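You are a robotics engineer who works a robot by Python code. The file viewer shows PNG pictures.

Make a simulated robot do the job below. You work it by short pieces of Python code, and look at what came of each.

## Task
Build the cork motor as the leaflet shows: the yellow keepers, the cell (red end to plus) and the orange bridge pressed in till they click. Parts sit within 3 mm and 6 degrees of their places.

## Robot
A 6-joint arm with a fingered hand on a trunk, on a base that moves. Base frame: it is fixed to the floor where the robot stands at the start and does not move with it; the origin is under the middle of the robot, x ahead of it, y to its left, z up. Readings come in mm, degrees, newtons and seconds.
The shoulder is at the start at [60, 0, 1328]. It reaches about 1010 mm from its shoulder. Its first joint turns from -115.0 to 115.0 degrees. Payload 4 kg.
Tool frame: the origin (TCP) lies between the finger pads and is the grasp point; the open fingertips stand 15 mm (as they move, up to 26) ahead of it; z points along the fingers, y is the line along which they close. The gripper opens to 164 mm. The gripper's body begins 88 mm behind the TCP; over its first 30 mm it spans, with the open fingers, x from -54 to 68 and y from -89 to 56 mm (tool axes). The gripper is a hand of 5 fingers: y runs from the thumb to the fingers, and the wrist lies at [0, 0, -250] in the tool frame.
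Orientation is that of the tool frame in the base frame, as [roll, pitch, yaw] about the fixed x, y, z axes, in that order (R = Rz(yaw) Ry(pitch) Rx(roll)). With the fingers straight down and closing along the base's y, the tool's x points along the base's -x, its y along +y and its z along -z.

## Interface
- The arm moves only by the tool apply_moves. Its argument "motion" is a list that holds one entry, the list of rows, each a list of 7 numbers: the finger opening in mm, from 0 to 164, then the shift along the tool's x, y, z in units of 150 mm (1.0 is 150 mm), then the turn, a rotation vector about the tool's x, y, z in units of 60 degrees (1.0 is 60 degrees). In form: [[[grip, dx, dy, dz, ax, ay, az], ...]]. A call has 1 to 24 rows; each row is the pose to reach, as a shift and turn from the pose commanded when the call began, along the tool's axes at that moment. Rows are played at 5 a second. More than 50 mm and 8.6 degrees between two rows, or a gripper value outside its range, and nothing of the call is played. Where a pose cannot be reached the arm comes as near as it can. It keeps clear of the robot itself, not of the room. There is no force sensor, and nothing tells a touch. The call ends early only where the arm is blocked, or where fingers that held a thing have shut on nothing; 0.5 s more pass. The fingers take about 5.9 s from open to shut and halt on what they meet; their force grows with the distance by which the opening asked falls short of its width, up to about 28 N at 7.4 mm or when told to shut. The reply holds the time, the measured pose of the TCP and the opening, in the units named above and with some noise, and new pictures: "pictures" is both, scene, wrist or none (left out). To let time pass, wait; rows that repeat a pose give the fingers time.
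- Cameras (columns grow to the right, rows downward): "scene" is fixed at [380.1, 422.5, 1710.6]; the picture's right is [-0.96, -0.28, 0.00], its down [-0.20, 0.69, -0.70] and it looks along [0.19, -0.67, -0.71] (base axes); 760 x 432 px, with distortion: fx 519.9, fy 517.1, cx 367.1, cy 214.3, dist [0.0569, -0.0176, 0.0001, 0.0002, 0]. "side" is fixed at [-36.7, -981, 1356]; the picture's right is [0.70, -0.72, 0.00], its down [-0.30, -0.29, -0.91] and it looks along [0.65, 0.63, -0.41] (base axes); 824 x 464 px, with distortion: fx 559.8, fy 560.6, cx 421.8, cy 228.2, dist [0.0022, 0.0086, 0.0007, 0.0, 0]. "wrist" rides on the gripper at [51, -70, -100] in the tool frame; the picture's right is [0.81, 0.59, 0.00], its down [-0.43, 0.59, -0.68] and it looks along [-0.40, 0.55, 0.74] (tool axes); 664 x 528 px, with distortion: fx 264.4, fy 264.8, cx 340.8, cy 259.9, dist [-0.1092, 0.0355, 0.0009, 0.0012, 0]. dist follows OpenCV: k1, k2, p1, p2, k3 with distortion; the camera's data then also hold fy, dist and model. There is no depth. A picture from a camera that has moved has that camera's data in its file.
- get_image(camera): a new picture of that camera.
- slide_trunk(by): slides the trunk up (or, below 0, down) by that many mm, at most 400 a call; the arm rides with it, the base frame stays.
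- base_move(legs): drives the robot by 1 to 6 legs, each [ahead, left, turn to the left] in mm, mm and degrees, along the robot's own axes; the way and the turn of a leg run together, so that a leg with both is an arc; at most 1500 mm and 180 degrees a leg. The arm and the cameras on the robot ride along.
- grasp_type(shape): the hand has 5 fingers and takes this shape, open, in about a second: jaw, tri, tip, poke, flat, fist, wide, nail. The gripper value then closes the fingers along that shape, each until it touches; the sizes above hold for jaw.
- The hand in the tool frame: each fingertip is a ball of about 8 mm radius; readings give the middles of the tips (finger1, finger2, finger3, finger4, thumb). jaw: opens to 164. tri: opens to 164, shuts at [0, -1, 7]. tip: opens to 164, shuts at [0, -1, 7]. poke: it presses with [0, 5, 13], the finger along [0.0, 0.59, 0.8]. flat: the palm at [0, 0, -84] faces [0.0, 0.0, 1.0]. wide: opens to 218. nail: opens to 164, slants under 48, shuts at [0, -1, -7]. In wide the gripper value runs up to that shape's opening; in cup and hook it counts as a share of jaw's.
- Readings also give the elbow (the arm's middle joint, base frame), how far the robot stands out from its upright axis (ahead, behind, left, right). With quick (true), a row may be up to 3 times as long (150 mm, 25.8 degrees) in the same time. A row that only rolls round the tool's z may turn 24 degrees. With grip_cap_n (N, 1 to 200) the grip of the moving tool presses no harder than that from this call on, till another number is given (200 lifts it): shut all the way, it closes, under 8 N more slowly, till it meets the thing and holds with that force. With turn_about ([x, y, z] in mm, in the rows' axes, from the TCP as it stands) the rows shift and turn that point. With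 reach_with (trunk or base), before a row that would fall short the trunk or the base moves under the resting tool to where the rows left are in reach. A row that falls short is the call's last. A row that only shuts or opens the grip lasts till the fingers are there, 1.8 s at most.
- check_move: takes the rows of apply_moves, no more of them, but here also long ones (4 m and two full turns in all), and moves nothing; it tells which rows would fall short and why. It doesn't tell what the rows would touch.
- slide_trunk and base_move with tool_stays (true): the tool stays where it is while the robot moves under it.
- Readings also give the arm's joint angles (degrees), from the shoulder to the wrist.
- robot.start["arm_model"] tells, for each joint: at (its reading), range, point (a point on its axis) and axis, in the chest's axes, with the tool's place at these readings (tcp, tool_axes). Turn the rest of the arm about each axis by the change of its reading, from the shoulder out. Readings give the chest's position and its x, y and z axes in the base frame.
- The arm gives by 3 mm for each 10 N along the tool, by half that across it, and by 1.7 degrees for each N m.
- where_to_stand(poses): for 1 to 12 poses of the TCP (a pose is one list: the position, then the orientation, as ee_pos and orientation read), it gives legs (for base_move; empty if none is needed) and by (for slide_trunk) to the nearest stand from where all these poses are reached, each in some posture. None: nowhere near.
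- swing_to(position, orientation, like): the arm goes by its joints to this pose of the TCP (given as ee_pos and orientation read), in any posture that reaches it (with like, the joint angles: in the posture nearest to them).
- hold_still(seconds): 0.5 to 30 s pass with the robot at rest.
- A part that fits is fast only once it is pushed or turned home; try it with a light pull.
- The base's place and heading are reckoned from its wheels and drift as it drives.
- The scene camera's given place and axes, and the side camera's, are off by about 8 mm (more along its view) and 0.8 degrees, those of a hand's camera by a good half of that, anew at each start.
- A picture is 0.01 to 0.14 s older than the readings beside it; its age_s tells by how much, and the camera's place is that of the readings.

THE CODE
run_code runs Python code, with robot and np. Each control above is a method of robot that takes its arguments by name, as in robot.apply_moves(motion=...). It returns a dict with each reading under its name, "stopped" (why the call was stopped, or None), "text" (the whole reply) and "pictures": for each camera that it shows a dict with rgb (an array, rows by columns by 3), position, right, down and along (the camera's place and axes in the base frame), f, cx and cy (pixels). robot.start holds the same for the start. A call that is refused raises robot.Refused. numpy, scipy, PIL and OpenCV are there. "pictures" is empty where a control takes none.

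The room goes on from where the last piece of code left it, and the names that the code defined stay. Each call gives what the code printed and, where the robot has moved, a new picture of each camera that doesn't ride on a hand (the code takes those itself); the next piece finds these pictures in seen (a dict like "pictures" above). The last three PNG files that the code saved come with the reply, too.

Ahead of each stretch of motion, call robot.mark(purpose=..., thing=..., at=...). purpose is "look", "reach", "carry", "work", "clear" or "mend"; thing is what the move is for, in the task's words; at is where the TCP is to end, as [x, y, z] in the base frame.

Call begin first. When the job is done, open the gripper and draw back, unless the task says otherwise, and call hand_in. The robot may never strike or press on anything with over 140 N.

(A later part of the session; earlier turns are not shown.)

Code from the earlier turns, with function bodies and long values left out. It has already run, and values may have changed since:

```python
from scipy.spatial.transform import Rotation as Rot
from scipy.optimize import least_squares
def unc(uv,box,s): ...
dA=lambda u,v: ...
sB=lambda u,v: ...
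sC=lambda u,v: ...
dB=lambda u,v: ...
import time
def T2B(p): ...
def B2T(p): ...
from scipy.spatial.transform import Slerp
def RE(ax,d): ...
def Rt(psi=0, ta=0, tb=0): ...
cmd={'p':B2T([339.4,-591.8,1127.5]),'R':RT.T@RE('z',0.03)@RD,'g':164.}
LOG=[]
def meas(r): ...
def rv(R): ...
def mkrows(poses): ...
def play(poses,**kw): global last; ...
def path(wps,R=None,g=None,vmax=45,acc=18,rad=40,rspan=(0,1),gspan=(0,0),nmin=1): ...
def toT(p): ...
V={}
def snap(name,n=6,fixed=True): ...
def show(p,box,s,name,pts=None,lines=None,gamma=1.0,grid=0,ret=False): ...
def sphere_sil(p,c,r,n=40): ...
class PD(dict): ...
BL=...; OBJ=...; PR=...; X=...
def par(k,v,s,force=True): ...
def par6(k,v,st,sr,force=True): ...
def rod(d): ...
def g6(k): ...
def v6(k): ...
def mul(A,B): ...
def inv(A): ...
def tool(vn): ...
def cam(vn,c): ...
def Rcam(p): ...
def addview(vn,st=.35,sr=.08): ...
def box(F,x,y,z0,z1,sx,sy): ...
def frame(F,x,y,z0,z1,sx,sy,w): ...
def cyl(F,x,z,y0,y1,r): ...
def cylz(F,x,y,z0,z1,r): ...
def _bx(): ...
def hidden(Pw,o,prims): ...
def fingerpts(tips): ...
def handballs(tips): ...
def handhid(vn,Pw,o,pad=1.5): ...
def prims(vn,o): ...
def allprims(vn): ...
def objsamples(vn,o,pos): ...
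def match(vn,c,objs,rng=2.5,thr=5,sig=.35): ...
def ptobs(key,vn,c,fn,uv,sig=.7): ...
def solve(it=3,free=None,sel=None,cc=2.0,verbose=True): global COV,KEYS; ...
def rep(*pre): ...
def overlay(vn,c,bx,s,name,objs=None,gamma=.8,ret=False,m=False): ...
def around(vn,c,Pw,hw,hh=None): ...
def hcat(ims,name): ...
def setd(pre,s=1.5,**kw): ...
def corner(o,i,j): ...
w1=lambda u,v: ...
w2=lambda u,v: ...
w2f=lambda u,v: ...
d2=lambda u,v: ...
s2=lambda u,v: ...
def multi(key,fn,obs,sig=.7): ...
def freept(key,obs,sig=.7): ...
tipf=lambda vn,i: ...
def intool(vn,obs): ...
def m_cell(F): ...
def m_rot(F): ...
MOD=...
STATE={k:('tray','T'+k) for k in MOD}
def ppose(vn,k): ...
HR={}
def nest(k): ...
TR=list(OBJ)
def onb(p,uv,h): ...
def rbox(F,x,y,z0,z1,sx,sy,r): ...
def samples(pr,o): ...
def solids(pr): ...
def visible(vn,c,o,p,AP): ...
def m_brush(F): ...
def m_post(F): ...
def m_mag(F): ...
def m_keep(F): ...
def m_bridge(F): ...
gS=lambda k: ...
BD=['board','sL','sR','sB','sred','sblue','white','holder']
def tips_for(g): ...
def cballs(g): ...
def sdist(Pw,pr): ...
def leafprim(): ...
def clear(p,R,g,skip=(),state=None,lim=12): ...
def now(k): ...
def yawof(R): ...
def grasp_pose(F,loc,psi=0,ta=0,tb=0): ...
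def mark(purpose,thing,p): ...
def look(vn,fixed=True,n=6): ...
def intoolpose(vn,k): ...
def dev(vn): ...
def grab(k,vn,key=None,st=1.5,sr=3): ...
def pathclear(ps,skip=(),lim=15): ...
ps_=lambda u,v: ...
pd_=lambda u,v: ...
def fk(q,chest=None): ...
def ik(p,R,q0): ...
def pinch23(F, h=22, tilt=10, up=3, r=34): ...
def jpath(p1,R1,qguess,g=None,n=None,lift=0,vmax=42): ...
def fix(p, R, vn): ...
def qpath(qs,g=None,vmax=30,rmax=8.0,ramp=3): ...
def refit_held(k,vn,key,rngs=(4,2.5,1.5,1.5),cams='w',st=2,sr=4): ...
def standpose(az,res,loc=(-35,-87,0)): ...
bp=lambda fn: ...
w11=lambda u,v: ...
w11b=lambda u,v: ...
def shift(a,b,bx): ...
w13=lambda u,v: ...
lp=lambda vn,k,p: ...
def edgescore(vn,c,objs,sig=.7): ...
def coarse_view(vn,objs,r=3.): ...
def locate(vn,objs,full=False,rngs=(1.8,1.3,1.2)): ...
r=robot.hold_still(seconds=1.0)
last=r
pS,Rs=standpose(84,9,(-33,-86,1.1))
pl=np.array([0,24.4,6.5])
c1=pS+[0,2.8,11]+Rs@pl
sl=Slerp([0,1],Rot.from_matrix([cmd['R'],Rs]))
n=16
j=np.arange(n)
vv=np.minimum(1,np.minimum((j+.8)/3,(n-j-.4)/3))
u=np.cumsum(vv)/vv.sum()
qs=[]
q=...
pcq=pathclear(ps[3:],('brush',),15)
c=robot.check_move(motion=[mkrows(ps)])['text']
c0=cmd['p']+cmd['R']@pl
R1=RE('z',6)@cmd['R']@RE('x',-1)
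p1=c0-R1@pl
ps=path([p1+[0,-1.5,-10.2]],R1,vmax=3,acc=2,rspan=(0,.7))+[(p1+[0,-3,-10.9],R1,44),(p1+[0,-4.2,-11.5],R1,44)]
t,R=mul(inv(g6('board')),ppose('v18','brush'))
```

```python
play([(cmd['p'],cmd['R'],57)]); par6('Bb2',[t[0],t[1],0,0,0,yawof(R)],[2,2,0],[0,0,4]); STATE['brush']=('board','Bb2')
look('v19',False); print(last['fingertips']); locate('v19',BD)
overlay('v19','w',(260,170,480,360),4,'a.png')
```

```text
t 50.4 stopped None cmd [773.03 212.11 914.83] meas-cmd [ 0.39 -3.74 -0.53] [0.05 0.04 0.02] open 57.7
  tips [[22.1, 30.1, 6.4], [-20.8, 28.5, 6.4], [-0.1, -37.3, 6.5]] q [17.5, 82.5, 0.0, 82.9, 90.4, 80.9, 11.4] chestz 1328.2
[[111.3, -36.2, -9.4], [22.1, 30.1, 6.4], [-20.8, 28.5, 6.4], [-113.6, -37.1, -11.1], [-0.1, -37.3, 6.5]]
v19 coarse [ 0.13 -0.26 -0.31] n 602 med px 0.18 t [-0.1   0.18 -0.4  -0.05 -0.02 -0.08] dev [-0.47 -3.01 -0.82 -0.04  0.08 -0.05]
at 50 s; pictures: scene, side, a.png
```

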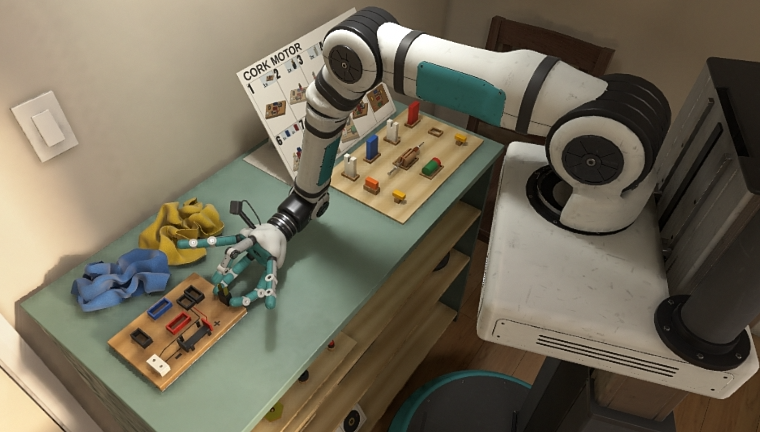

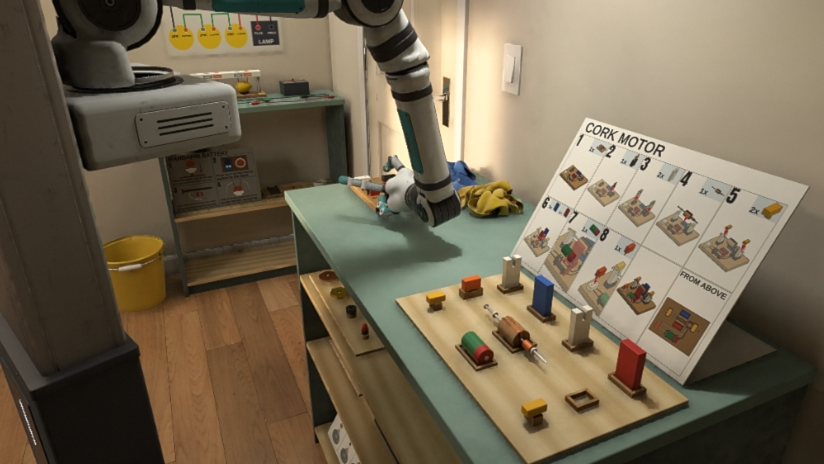

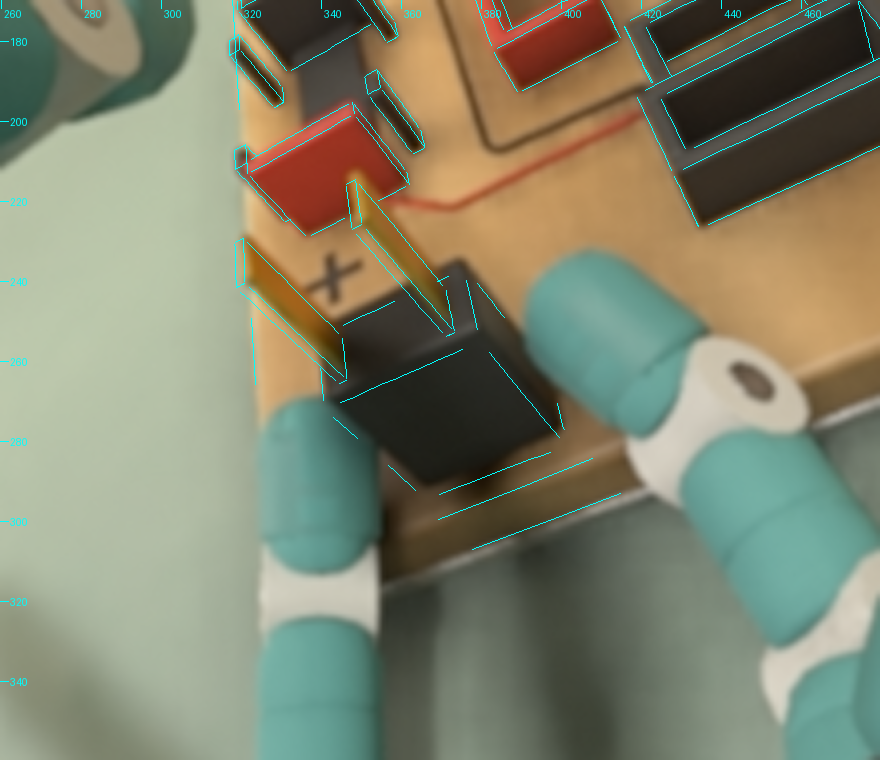

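```python
for rng in (5,3,1.5): match('v19','w',['brush'],rng); solve(2,free=lambda k:k.startswith('Bb2'),verbose=False)
rep('Bb2'); print(mul(inv(intoolpose('v19','brush')),(np.array([0,29.5,6.5]),np.eye(3)))[0])
p0=cmd['p'].copy(); R0=cmd['R'].copy(); bk=np.array([0,-1.,0])
gp,gR=grasp_pose(now('brush'),(0,0,21.5),-180,0,-4)
ps=[(p0,R0,61)]+[(p0+[0,0,z]+bk*b,R0,g) for z,b,g in [(1,.5,65),(3,2,69),(6,6,70),(13,13,70),(26,18,70),(42,20,70)]]
pa=ps[-1][0]; pb=gp+[0,0,52]; sl=Slerp([0,1],Rot.from_matrix([R0,gR])); n=13
vv=np.minimum(1,np.minimum((np.arange(n)+1)/2,(n-np.arange(n)-.4)/2.5)); u=np.cumsum(vv)/vv.sum()
ps+=[(pa+(pb-pa)*x+[0,0,34*np.sin(np.pi*x**.6)],sl(min(x,1)).as_matrix(),70-36*min(1,x*1.1)) for x in u]
pcq=pathclear(ps[3:],(),15); print(pcq,pathclear(ps[7:])); c=robot.check_move(motion=[mkrows(ps)])['text']; print(c)
if c.startswith('every row') and pcq['brush'][0]>1:
    mark('mend','brush block',gp); play(ps); v=look('v20'); locate('v20',BD)
    overlay('v20','w',(240,90,440,260),4,'a.png')
```

```text
Bb2 x=-33.05(0.04) y=-87.34(0.06) rz=1.44(0.32)
[ 0.24 -2.86 16.85]
{'brush': (3.6, (2, 2), 0), 'board': (4.1, (2, 2), 0), 'table': (11.3, (2, 'k1'), 0)} {}
every row is in reach
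fingertips at the last pose, as now bent (base frame): [[915.0, -70.0, 964.0], [811.0, -104.0, 942.0], [771.0, -89.0, 940.0], [704.0, 3.0, 950.0], [812.0, -34.0, 941.0]]
t 54.9 stopped None cmd [773.46 213.81 947.55] meas-cmd [-0.19 -1.55 -0.85] [-0.1  -0.2   0.14] open 34.8
  tips [[14.6, 20.1, 5.7], [-13.6, 20.1, 5.7], [-0.4, -25.1, 6.8]] q [-9.5, 51.1, 0.0, 96.5, -4.0, 28.8, 121.8] chestz 1326.9
v20 coarse [-0.03  0.14  1.49] n 502 med px 0.2 t [0.18 0.06 0.31 0.04 0.13 0.06] dev [-0.21 -0.91 -0.21 -0.08  0.01  0.18]
at 55 s; pictures: scene, side, a.png
```

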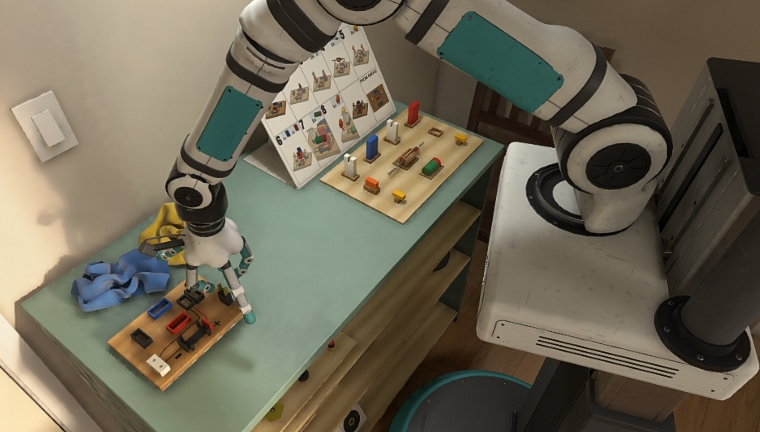

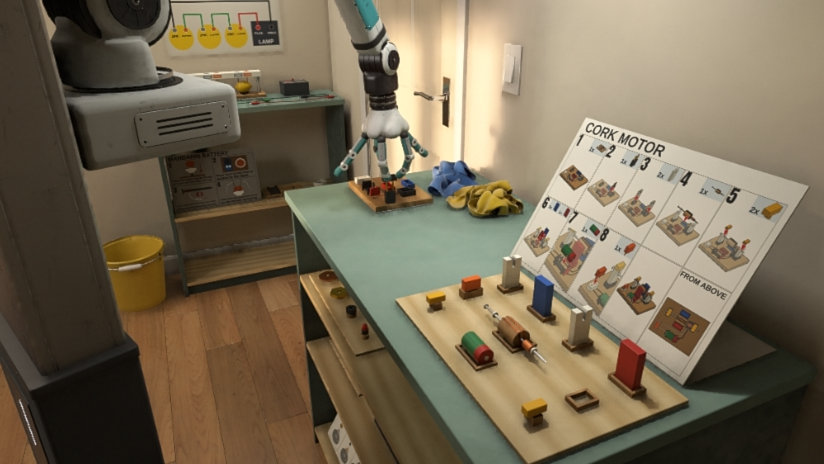

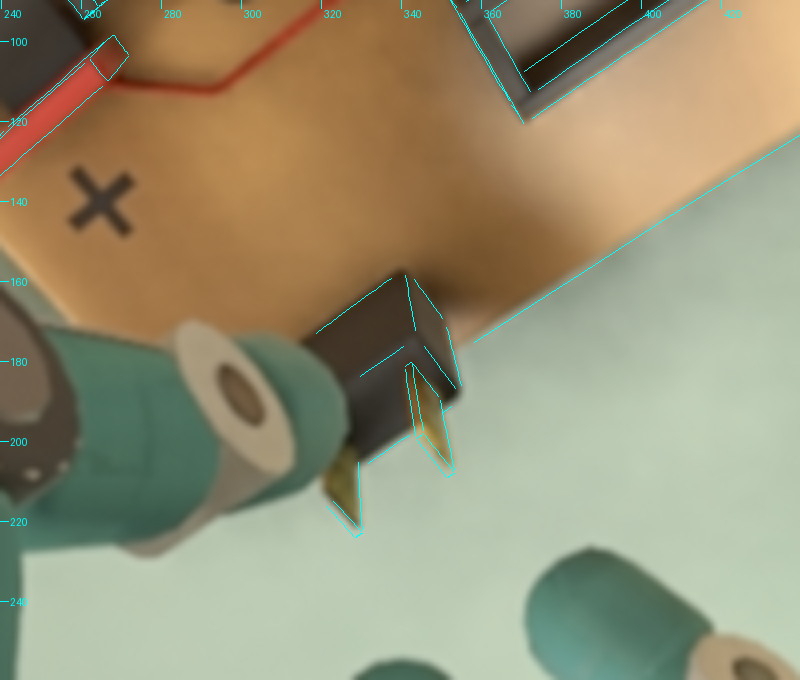

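```python
match('v20','w',['brush'],1.5); solve(2,free=lambda k:k.startswith('Bb2'),verbose=False); rep('Bb2')
gp,gR=grasp_pose(now('brush'),(0,0,22),-180,0,-4); pc,Rc=fix(gp,gR,'v20')
mark('reach','brush block',gp)
play(path([pc+[0,0,35],pc],Rc,g=27,vmax=14,acc=6,rad=12,rspan=(0,.3),gspan=(.3,.9))); look('v21',False); locate('v21',BD+['brush'])
print('tip centre in block',mul(inv(intoolpose('v21','brush')),(np.array([0,0,6.5]),np.eye(3)))[0])
play([(cmd['p'],cmd['R'],11)],grip_cap_n=3); look('v22',False); print(last['fingertips']); locate('v22',BD)
refit_held('brush','v22','Hb22',(3,2,1.5),st=1,sr=2)
overlay('v22','w',(270,150,450,320),4.5,'a.png')
```

```text
Bb2 x=-33.10(0.03) y=-87.15(0.05) rz=1.38(0.29)
t 56.6 stopped None cmd [773.62 214.92 896.27] meas-cmd [ 1.08 -3.09 -1.27] [-0.18  0.01 -0.02] open 31.5
  tips [[13.7, 17.6, 5.7], [-13.1, 18.1, 5.6], [-0.3, -20.6, 5.1]] q [-9.5, 58.0, 0.0, 93.0, -4.6, 25.5, 122.8] chestz 1326.9
v21 coarse [-0.88  0.33  0.14] n 652 med px 0.31 t [-0.63  0.41  0.51 -0.07  0.14  0.22] dev [-0.13 -1.33 -0.36 -0.28  0.22  0.1 ]
tip centre in block [ 0.01 -0.44 22.35]
t 57.9 stopped None cmd [773.62 214.92 896.27] meas-cmd [ 1.08 -3.09 -1.27] [-0.29  0.11 -0.12] open 11.9
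  tips [[8.6, 12.0, 6.4], [-9.6, 12.4, 6.4], [0.2, -14.0, 6.6]] q [-9.5, 58.0, 0.0, 93.0, -4.6, 25.6, 123.0] chestz 1326.9
[[107.7, -35.3, -5.1], [8.6, 12.0, 6.4], [-9.6, 12.4, 6.4], [-107.0, -33.6, -6.1], [0.2, -14.0, 6.6]]
v22 coarse [-0.49  0.34 -0.04] n 566 med px 0.3 t [-0.41  0.29  0.34  0.08  0.11  0.08] dev [ 0.08 -1.43 -0.57 -0.2   0.24 -0.13]
Hb22 x=-0.98(0.14) y=-1.57(0.17) z=27.89(0.29) rx=-0.96(0.24) ry=0.19(0.16) rz=-0.00(0.29)
at 58 s; pictures: scene, side, a.png
```

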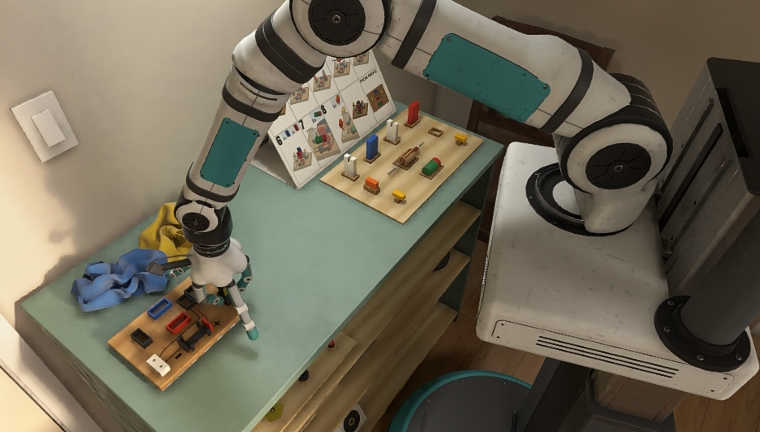

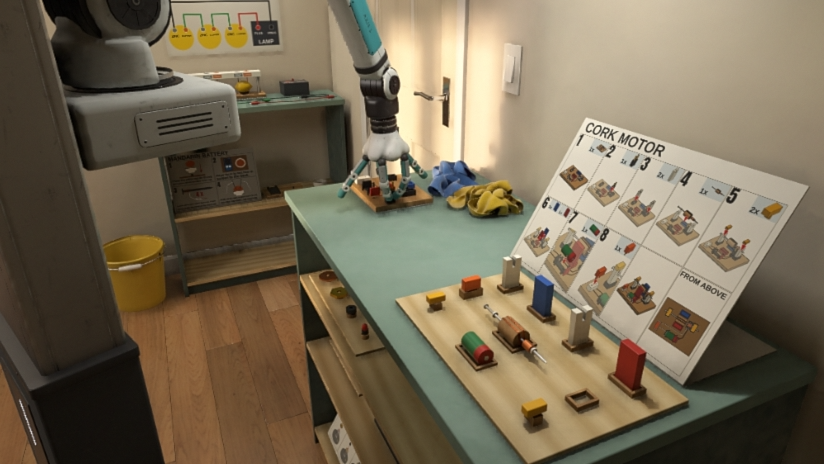

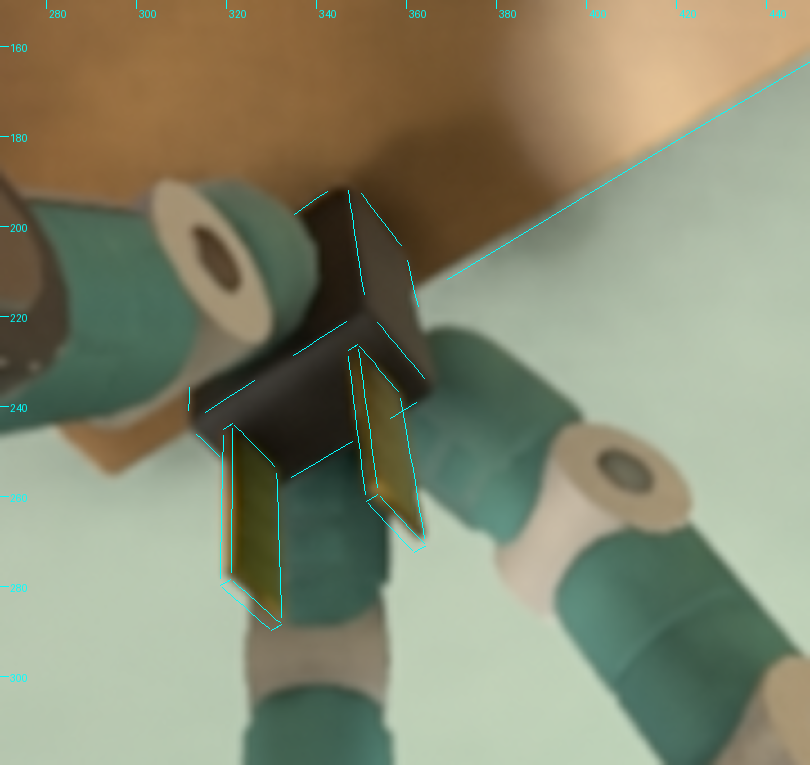

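```python
HO={}
def ppose(vn,k):
    w,key=V[vn]['state'][k]
    if w!='hand': return mul(g6(w),g6(key))
    t,R=g6(key); return mul(tool(vn),(t+R@HO.get(key,np.zeros(3)),R@HR[key]))
def sethand(k,key,H,st,sr,gpt=(0,0,6.5)):
    HR[key]=H[1]; HO[key]=H[0]-np.array(gpt); par6(key,list(gpt)+[0,0,0],st,sr); STATE[k]=('hand',key)
def fit_held(k,vn,H,st=(.5,.5,.3),sr=1.5,rngs=(2.5,1.5,1.3)):
    key='H'+k+vn; sethand(k,key,H,st,sr); V[vn]['state']=dict(STATE)
    for rng in rngs: match(vn,'w',[k],rng); solve(2,free=lambda x:x.startswith(key+'.'),sel=lambda b:b[0]==vn,verbose=False)
    f=BL[(vn,'w',k)]; print('held',k,'d',v6(key)-[0,0,6.5,0,0,0],'n',len(f.W),'med px',np.median(np.abs(f()/f.W)).round(2)); return intoolpose(vn,k)
def bpose(x,y,z,yaw=0): return mul(g6('board'),(np.array([x,y,z],float),RE('z',yaw)))
def err(vn,k,F):
    t,R=mul(inv(F),ppose(vn,k)); return np.r_[t,rv(R)]
H=fit_held('brush','v22',intoolpose('v21','brush'),st=(.5,.6,.2))
Fs=bpose(gS('ax'),gS('yB'),0); pT,RT_=mul(Fs,inv(H)); print(clear(pT,RT_,12,('brush',)),clear(pT,RT_,24,('brush',)))
pc,Rc=fix(pT+[0,0,12],RT_,'v22')
mark('carry','brush block',pT)
play(path([cmd['p']+[0,0,26],pc+[0,0,14],pc],Rc,vmax=16,acc=5,rad=[(16,25),(12,8)],rspan=(.1,.7))); look('v23',False); locate('v23',BD)
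H=fit_held('brush','v23',H,st=.3,sr=1); print(err('v23','brush',Fs))
overlay('v23','w',(270,130,430,300),5.5,'a.png')
```

```text
held brush d [ 0.06 -0.99 -0.18 -0.59  0.4  -0.27] n 129 med px 0.29
[('sR', -0.7, (2, 2)), ('sB', 3.5, (2, 2)), ('sblue', 12.0, (4, 2))] [('sR', -0.4, (2, 2)), ('sB', 5.1, (2, 2)), ('sred', 11.4, (4, 2)), ('sblue', 11.0, (4, 2))]
t 60.4 stopped None cmd [832.46 263.12 908.67] meas-cmd [ 0.7  -1.65 -0.57] [ 0.18 -0.17  0.22] open 12.3
  tips [[8.6, 12.0, 6.4], [-9.6, 12.4, 6.4], [0.2, -14.0, 6.6]] q [-10.4, 64.3, 0.0, 75.9, -2.0, 36.0, 122.3] chestz 1326.9
v23 coarse [-0.42  1.54  0.66] n 570 med px 0.28 t [-0.49  1.67  0.34 -0.2   0.12  0.01] dev [-0.36 -0.43 -0.53 -0.07  0.03  0.25]
held brush d [ 0.06 -0.33 -0.17 -0.28  0.68 -0.29] n 141 med px 0.2
[ 0.02  1.32 12.21 -0.16 -0.9   0.65]
at 60 s; pictures: scene, side, a.png
```

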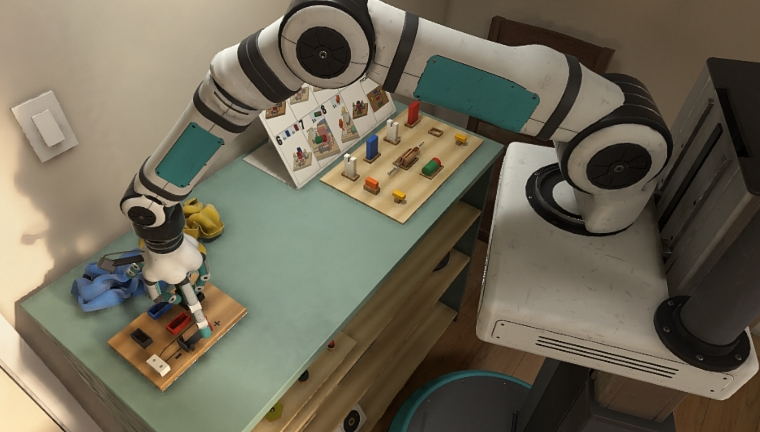

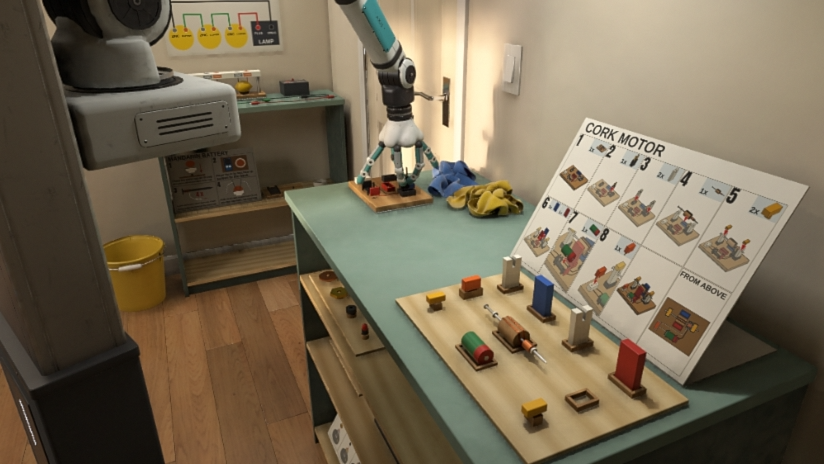

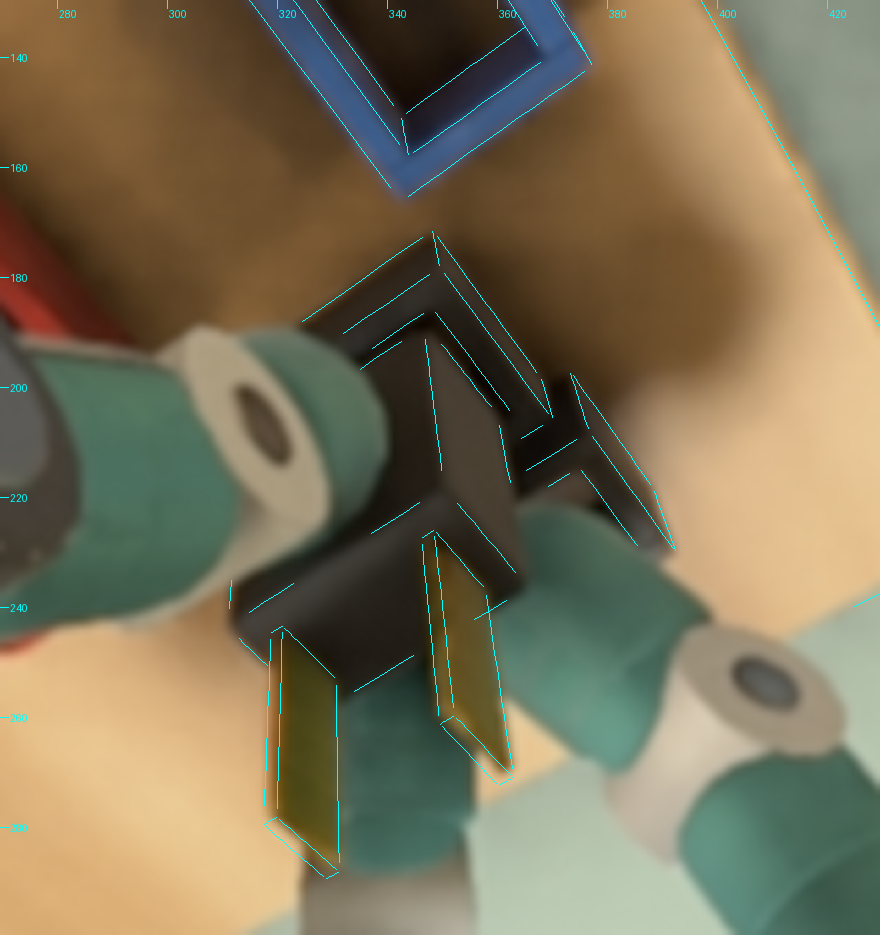

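```python
def aim(vn,k,F,z,gain=1.0,rgain=.7):
    # command that puts part k at height z over frame F, from what view vn measured
    Pn=ppose(vn,k); tl=tool(vn); c=V[vn]['cmd']; dR=rod(rv(F[1]@Pn[1].T)*rgain); tgt=F[0]+F[1][:,2]*z; d=tgt-Pn[0]; d[:2]*=gain
    newt=Pn[0]+d+dR@(tl[0]-Pn[0]); return c['p']+newt-tl[0], dR@c['R']
pc,Rc=aim('v23','brush',Fs,10.3)
play([(pc,Rc,cmd['g'])]); look('v24',False); locate('v24',BD); H=fit_held('brush','v24',H,st=.2,sr=.5); print(err('v24','brush',Fs))
```

```text
t 61.1 stopped None cmd [832.75 261.76 906.76] meas-cmd [-0.21 -0.62 -1.46] [-0.03  0.1   0.16] open 12.4
  tips [[8.6, 12.0, 6.4], [-9.6, 12.4, 6.4], [0.2, -14.0, 6.6]] q [-10.1, 64.9, 0.0, 75.1, -1.3, 37.1, 122.1] chestz 1326.9
v24 coarse [ 0.34 -0.53  0.22] n 551 med px 0.23 t [ 0.12 -0.27 -0.05 -0.23  0.02  0.04] dev [-0.44 -0.73 -0.82 -0.26  0.22  0.22]
held brush d [ 0.14 -0.02 -0.1   0.54 -1.82  0.03] n 138 med px 0.22
[-0.73 -0.17 10.14  0.31  1.73  0.16]
at 61 s; pictures: scene, side
```

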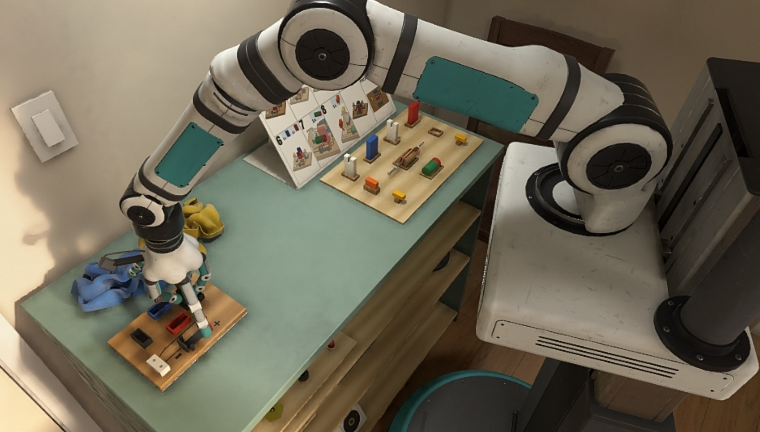

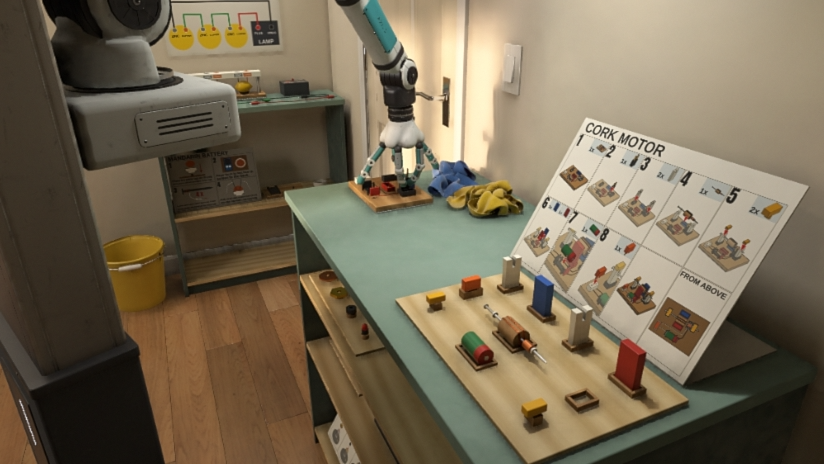

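```python
def cmpv(a,b,bx,s=5):
    A=V[a]['w']['f32'].mean(2); B=V[b]['w']['f32'].mean(2)
    return show({'f32':np.stack([A,B,B],-1)},bx,s,None,gamma=.55,ret=True)
hcat([overlay('v24','w',(295,160,400,300),6,None,gamma=.55,ret=True),cmpv('v23','v24',(295,160,400,300),6)],'a.png')
```

```text
at 61 s; pictures: a.png
```

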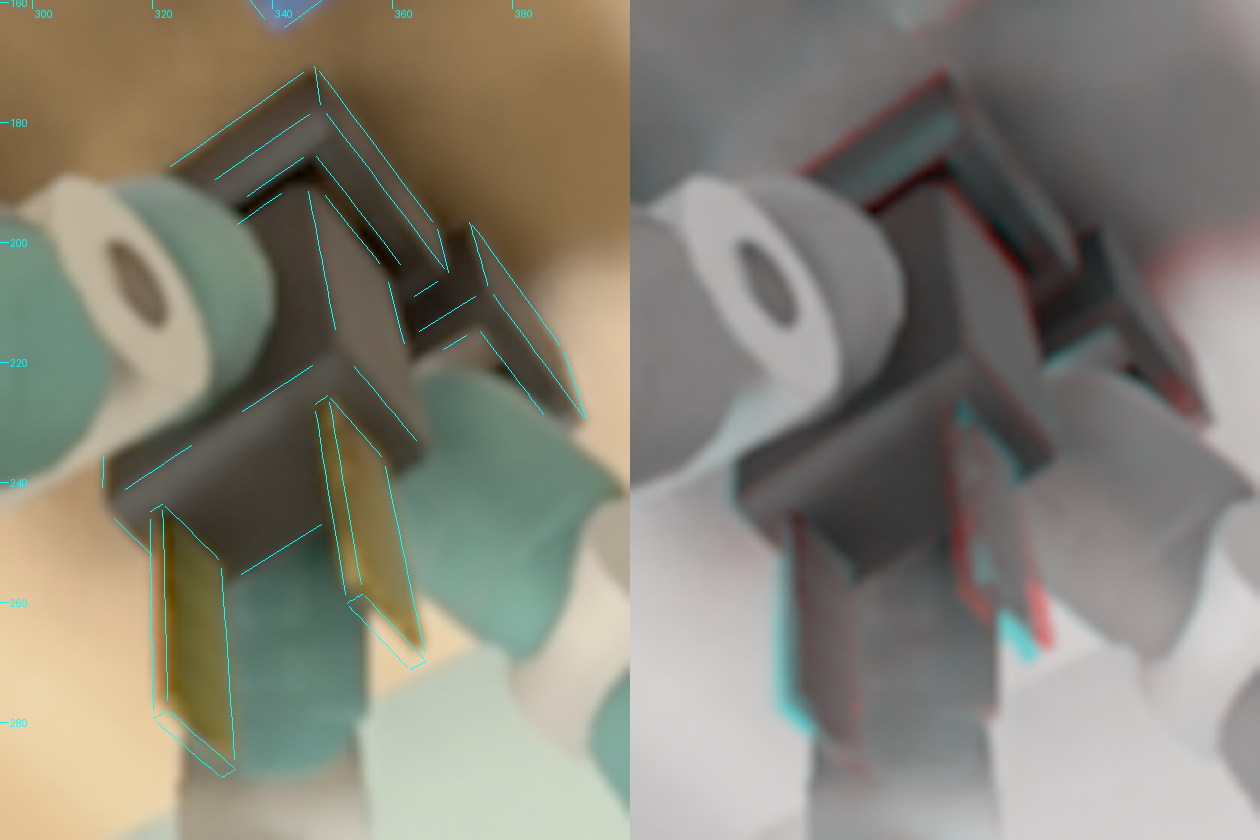

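```python
pc,Rc=aim('v24','brush',Fs,10.3,rgain=.6); pc+=[.25,.25,0]
play([(pc,Rc,11),(pc-[0,0,1.5],Rc,11),(pc-[0,0,3.5],Rc,11)]); look('v25',False); locate('v25',BD); H=fit_held('brush','v25',H,st=.4,sr=1.5); print(err('v25','brush',Fs))
hcat([overlay('v25','w',(295,160,400,300),5,None,gamma=.55,ret=True),cmpv('v24','v25',(295,160,400,300),5)],'a.png')
```

```text
t 62.2 stopped None cmd [833.21 262.27 903.43] meas-cmd [ 0.15 -1.04 -1.63] [-0.25  0.04  0.24] open 12.4
  tips [[8.6, 12.0, 6.4], [-9.6, 12.4, 6.4], [0.2, -14.0, 6.6]] q [-10.5, 65.2, 0.0, 75.3, -2.8, 35.8, 123.6] chestz 1326.9
v25 coarse [-0.24  0.18 -0.02] n 533 med px 0.21 t [-0.1   0.31  0.03 -0.16  0.05  0.09] dev [ 0.34 -0.64 -1.68 -0.4   0.17  0.28]
held brush d [ 0.13 -0.18 -0.03  0.75  0.17 -0.09] n 126 med px 0.22
[1.22 0.74 5.99 0.73 0.48 0.27]
at 62 s; pictures: scene, side, a.png
```

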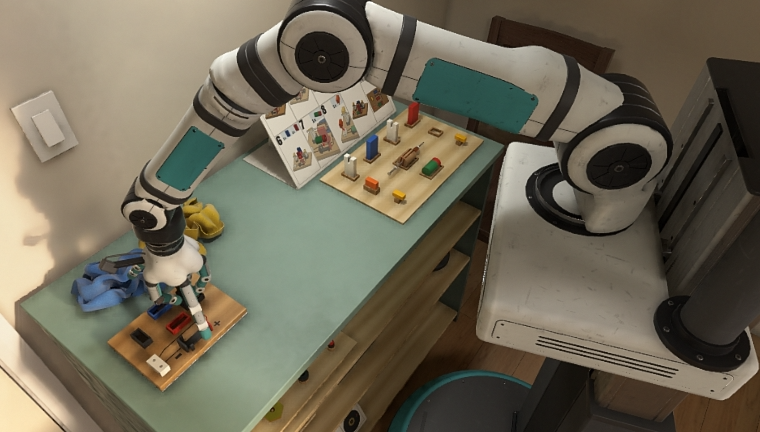

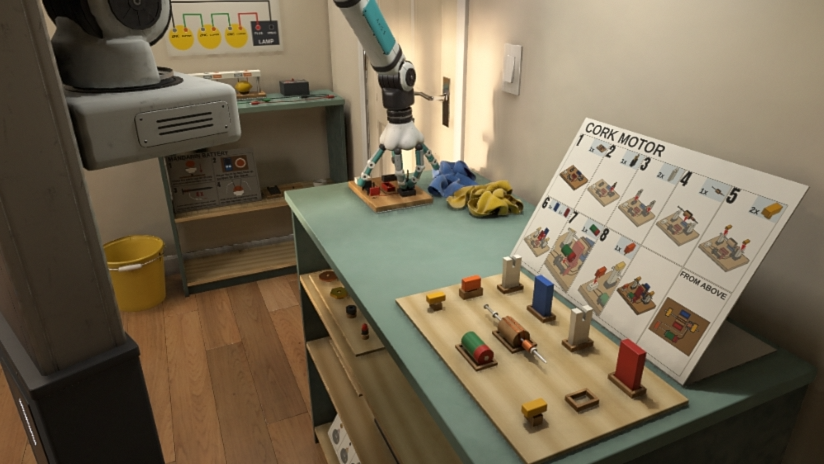

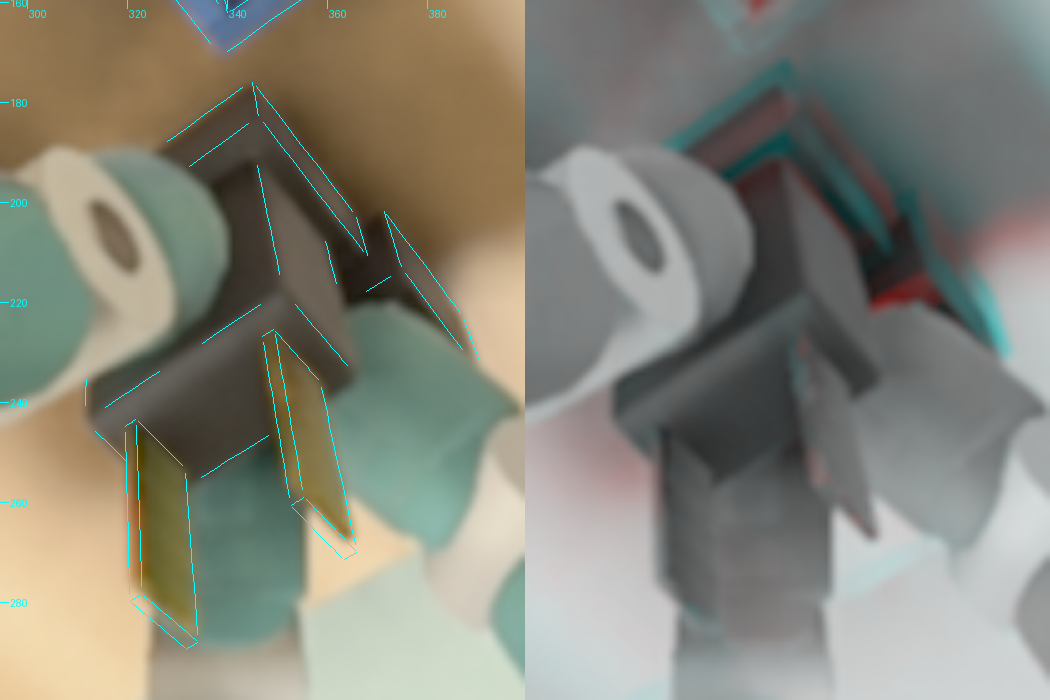

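```python
p0=cmd['p'].copy(); R0=cmd['R']
play([(p0+[-.4,-.2,-2],R0,11),(p0+[-.6,-.2,-4.3],R0,11)])
mark('clear','brush block',cmd['p']); play([(cmd['p'],R0,28)])
par6('Bbrush',[gS('ax'),gS('yB'),0,0,0,0],[.4,.4,2],[.5,.5,1]); STATE['brush']=('board','Bbrush')
look('v26',False); locate('v26',BD)
for rng in (2.5,1.5): match('v26','w',['brush'],rng); solve(2,free=lambda k:k.startswith('Bbrush'),verbose=False)
rep('Bbrush'); overlay('v26','w',(280,140,420,300),5,'a.png',gamma=.6)
```

```text
t 62.9 stopped None cmd [832.61 262.07 899.13] meas-cmd [ 0.93 -0.77 -0.33] [-0.25  0.04  0.24] open 12.4
  tips [[8.6, 12.0, 6.4], [-9.6, 12.4, 6.4], [0.0, -14.3, 6.5]] q [-10.5, 65.6, 0.0, 75.0, -2.9, 35.6, 123.6] chestz 1327.0
t 64.6 stopped None cmd [832.61 262.07 899.13] meas-cmd [-0.58 -1.86  0.07] [-0.25  0.04  0.24] open 28.9
  tips [[13.2, 18.3, 6.4], [-15.5, 19.3, 6.6], [-0.8, -21.8, 7.5]] q [-10.5, 65.5, 0.0, 75.2, -2.9, 35.6, 123.7] chestz 1327.0
v26 coarse [ 0.05  0.53 -0.41] n 467 med px 0.3 t [ 0.29  0.5   0.26 -0.21  0.04  0.03] dev [-0.17 -0.82  0.01 -0.45  0.13  0.25]
Bbrush x=26.78(0.14) y=-36.99(0.22) z=1.23(0.30) rx=-0.59(0.29) ry=-0.42(0.18) rz=-0.97(0.30)
at 65 s; pictures: scene, side, a.png
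```

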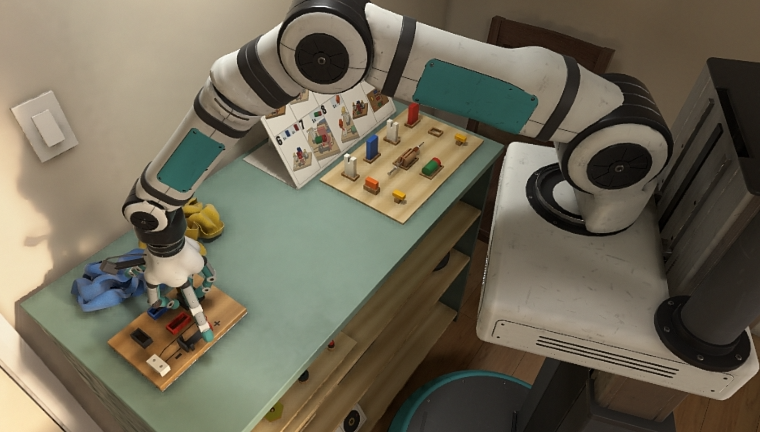

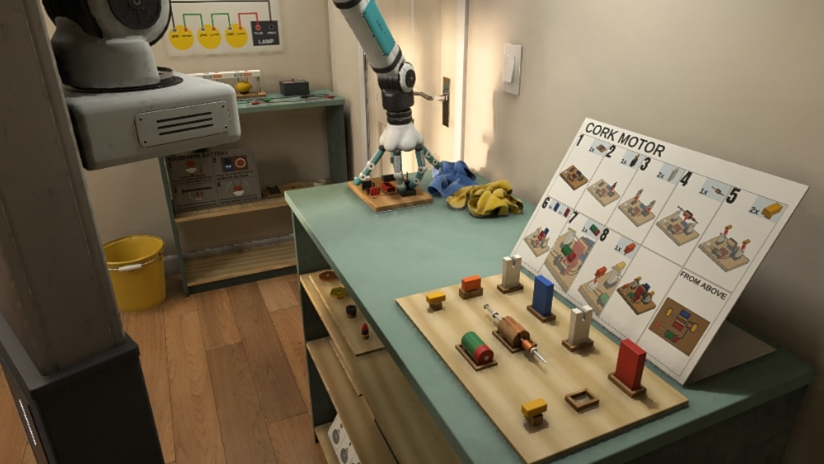

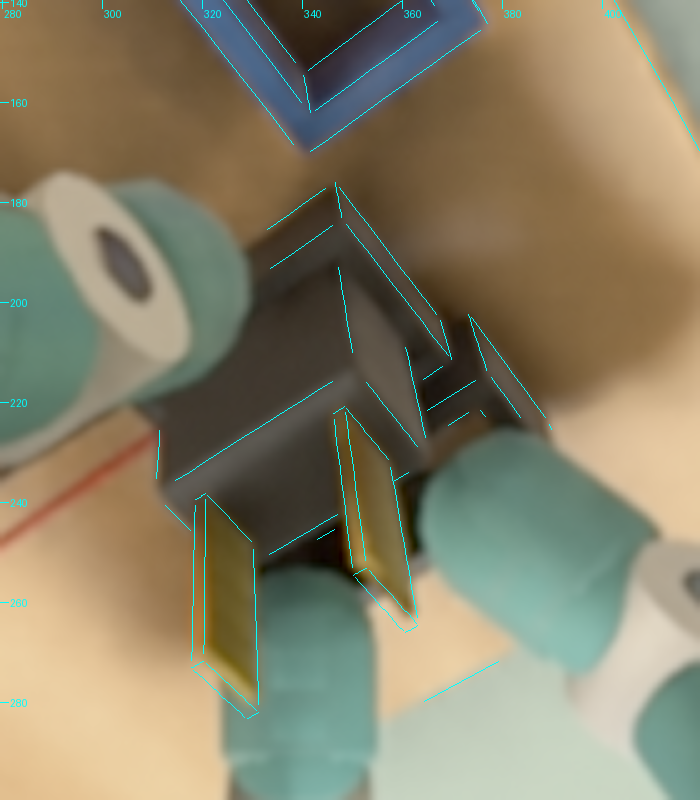

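```python
par('z0.z',0.5,1.5); PR['Bb2.z']=(0,2); PR['Bbrush.z']=(0,2); X['Bbrush.rx']=X['Bbrush.ry']=0; PR['Bbrush.rx']=PR['Bbrush.ry']=(0,0)
BL[('con','lie2')]=lambda:np.array([(X['lie2.z']-7-X['z0.z']-mul(g6('board'),(np.array([-35,-85,0.]),np.eye(3)))[0][2])/.1,(X['Bb2.z']-X['z0.z'])/.05,(X['Bbrush.z']-X['z0.z'])/.1])
def dropheld():
    for k in list(BL):
        if len(k)==3 and k[2] in MOD and V[k[0]]['state'][k[2]][0]=='hand': del BL[k]
def rematch(vns,rng=1.3):
    for vn in vns: match(vn,'w',[o for o in OBJ if not(o in MOD and V[vn]['state'][o][0]=='hand')],rng)
dropheld(); GV=['v1','v2','v3','v6','v7','v11','v12','v13','v14','v15','v17','v19','v20','v21','v23','v26']
t0=time.time()
for it in range(3):
    rematch(GV); 
    for c in 'sd': match('v0',c,TR+BD,1.2)
    solve(2)
print(time.time()-t0)
rep('he','z0','board','tray','table','dboard','dS','dbr','dpost','dmag','dkeep','Bbrush')
for vn in GV: print(vn,v6('t_'+vn))
```

```text
n 12995 med 0.31 step 0.194
n 12908 med 0.31 step 0.228
n 12925 med 0.31 step 0.268
13.115859508514404
he x=-5.09(0.27) y=4.72(0.21) z=0.14(0.24) rx=-0.46(0.03) ry=0.27(0.03) rz=-0.40(0.04)
z0 z=-0.17(0.12)
board x=807.26(0.26) y=301.21(0.22) z=867.89(0.21) rx=0.26(0.04) ry=-0.25(0.04) rz=-0.14(0.04)
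tray x=742.67(0.31) y=-372.73(0.23) z=858.07(0.32) rx=-0.11(0.04) ry=-0.15(0.06) rz=-0.54(0.05)
table x=569.84(0.23) z=849.66(0.26) rz=-0.46(0.04) th=22.04(0.32)
dboard sx=149.20(0.18) sy=197.57(0.28) h=13.27(0.14)
dS ax=25.64(0.04) yL=61.68(0.12) yR=-59.29(0.11) yB=-38.16(0.10) xr=-1.73(0.03) xb=52.75(0.07) ym=1.20(0.09) w=2.97(0.01) px=30.98(0.04) py=12.89(0.02) ph=13.54(0.03) bx=24.95(0.04) by=14.97(0.03) bh=9.47(0.03) mx=14.93(0.02) my=35.01(0.05) mh=11.52(0.03)
dbr sx=24.14(0.12) sy=13.79(0.13) h=30.01(0.13) bx=8.05(0.02) bw=7.62(0.11) bh=54.39(0.15) bt=1.25(0.05) r=1.69(0.22)
dpost sx=29.58(0.22) sy=11.77(0.38) h=62.67(0.36) sw=5.18(0.86) sd=12.00(2.00) r=0.69(0.38)
dmag sx=13.43(0.22) sy=33.33(0.25) h=63.83(0.27) r=0.87(0.35)
dkeep sx=29.98(0.20) sy=13.82(0.19) h=11.84(0.20) tx=4.50(0.00) ty=10.00(0.00) th=7.00(0.00) r=1.41(0.33)
Bbrush x=25.89(0.09) y=-37.84(0.14) z=-0.11(0.15) rz=-1.02(0.31)
v1 [-0.61 -0.43  0.6  -0.1   0.01 -0.05]
v2 [ 0.25 -0.13 -0.01 -0.05  0.01 -0.05]
v3 [ 0.49 -0.65  0.06  0.03 -0.01  0.03]
v6 [-0.05 -0.   -0.23  0.05  0.03 -0.12]
v7 [ 0.82 -0.26  0.01  0.11  0.09  0.  ]
v11 [-0.08 -0.71  0.03  0.03  0.01 -0.02]
v12 [-0.35 -0.39  0.49  0.06 -0.05 -0.03]
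v13 [ 0.27 -0.    0.06 -0.06  0.1  -0.08]
v14 [ 0.22  0.41 -0.73 -0.13  0.03 -0.  ]
v15 [-0.08  0.5  -0.12  0.01 -0.01  0.  ]
v17 [-0.71 -0.29 -0.32 -0.06 -0.03 -0.02]
v19 [ 0.1   0.46 -0.43 -0.02  0.01 -0.01]
v20 [ 0.32 -0.4   0.32  0.01  0.12 -0.01]
v21 [-0.47 -0.06  0.33  0.    0.05  0.18]
v23 [-0.37  1.2   0.34 -0.01  0.03 -0.01]
v26 [ 0.46  0.04  0.12  0.04 -0.    0.03]
at 65 s; pictures: none, as the robot has not moved
```

```python
par('dboard.r',1.5,1); OBJ['board']=lambda vn:[rbox(g6('board'),0,0,-X['dboard.h'],0,X['dboard.sx'],X['dboard.sy'],X['dboard.r'])]
par('table.r',2,1.5); OBJ['table']=lambda vn:[rbox(g6('table'),275,-70,-X['table.th'],0,550,1000,X['table.r'])]
for it in range(3):
    rematch(GV)
    for c in 'sd': match('v0',c,TR+BD,1.2)
    solve(2,verbose=False)
rep('he','board','dboard','dS')
LG=LOG[4:]; c0=cmd['p'].copy()
def fD(x):
    D=rod(x[3:]); o=[]
    for c,r in LG: p,R=meas(r); o+=list((p-(c0+x[:3]+D@(c['p']-c0)))/.8)+list(rv(R@(D@c['R']).T)/.15)
    return o
xD=least_squares(fD,np.zeros(6)).x; print(xD)
cmd['p']=c0+xD[:3]; cmd['R']=rod(xD[3:])@cmd['R']; NLOG=len(LOG)
gp,gR=grasp_pose(now('postA'),(0,0,54.5),-180,0,-12); print(gp,clear(gp,gR,30,lim=20))
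pT,RT_=grasp_pose(bpose(gS('ax'),gS('yR'),2.5),(0,0,54.5),-180,0,-12); print(clear(pT,RT_,12),clear(pT,RT_,24))
ps=path([cmd['p']+[0,0,75],gp+[0,0,52],gp],gR,g=30,vmax=48,acc=14,rad=[(35,90),(90,30)],rspan=(.1,.6))
pcq=pathclear(ps[2:]); print(len(ps),pcq); c=robot.check_move(motion=[mkrows(ps)])['text']; print(c[:80])
```

```text
he x=-5.03(0.27) y=4.76(0.21) z=0.34(0.24) rx=-0.48(0.03) ry=0.32(0.03) rz=-0.37(0.04)
board x=807.33(0.26) y=301.18(0.22) z=867.91(0.21) rx=0.21(0.04) ry=-0.27(0.04) rz=-0.17(0.04)
dboard sx=149.50(0.21) sy=197.85(0.31) h=13.63(0.14) r=0.97(0.16)
dS ax=25.75(0.05) yL=61.55(0.13) yR=-59.24(0.11) yB=-38.14(0.10) xr=-1.58(0.04) xb=52.82(0.07) ym=1.16(0.09) w=2.96(0.01) px=30.93(0.04) py=12.87(0.02) ph=13.50(0.03) bx=24.91(0.04) by=14.95(0.03) bh=9.42(0.04) mx=14.91(0.02) my=34.95(0.05) mh=11.48(0.04)
[ 0.43 -2.1  -0.45 -0.11 -0.01  0.06]
[ 812.24 -233.19  919.14] [('postA', 4.3, (2, 2)), ('leaf', 12.9, (0, 2))]
[('brush', 0.0, (4, 2))] [('brush', -0.9, (4, 2))]
16 {'postA': (4.3, (2, 2), 12), 'leaf': (12.9, (0, 2), 13)}
every row is in reach
fingertips at the last pose, as now bent (base frame): [[7
at 65 s; pictures: scene, side
```

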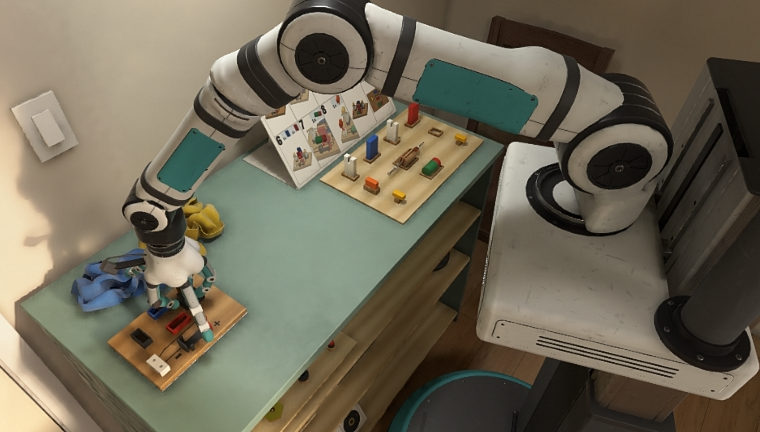

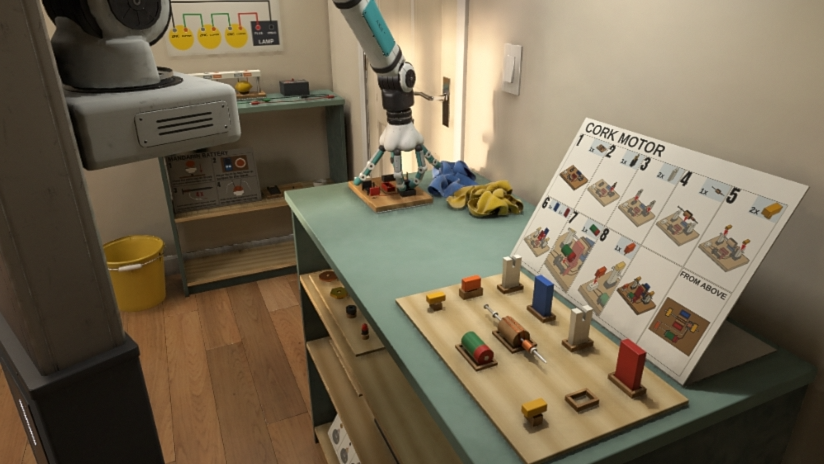

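```python
ps=path([cmd['p']+[0,0,75],gp+[0,0,56],gp+[0,0,22]],gR,g=30,vmax=48,acc=12,rad=[(35,90),(90,30)],rspan=(.1,.6))
mark('reach','white post',gp); play(ps); look('v27',False); TRo=[o for o in TR if o!='brush']; locate('v27',TRo+['table'])
overlay('v27','w',(240,110,500,370),4.2,'a.png')
```

```text
t 69.0 stopped None cmd [ 812.24 -233.19  941.14] meas-cmd [ 1.01  1.13 -1.94] [-0.   -0.1   0.08] open 30.3
  tips [[13.2, 18.9, 5.3], [-14.0, 19.2, 5.4], [-0.3, -23.8, 7.2]] q [39.8, 49.4, 0.0, 103.8, 15.0, 15.8, 57.2] chestz 1327.4
v27 coarse [-0.09 -1.72 -0.28] n 414 med px 0.43 t [-0.14 -1.62  0.37  0.28 -0.06  0.08] dev [ 0.78 -0.6  -1.86  0.3  -0.14  0.1 ]
at 69 s; pictures: scene, side, a.png
```

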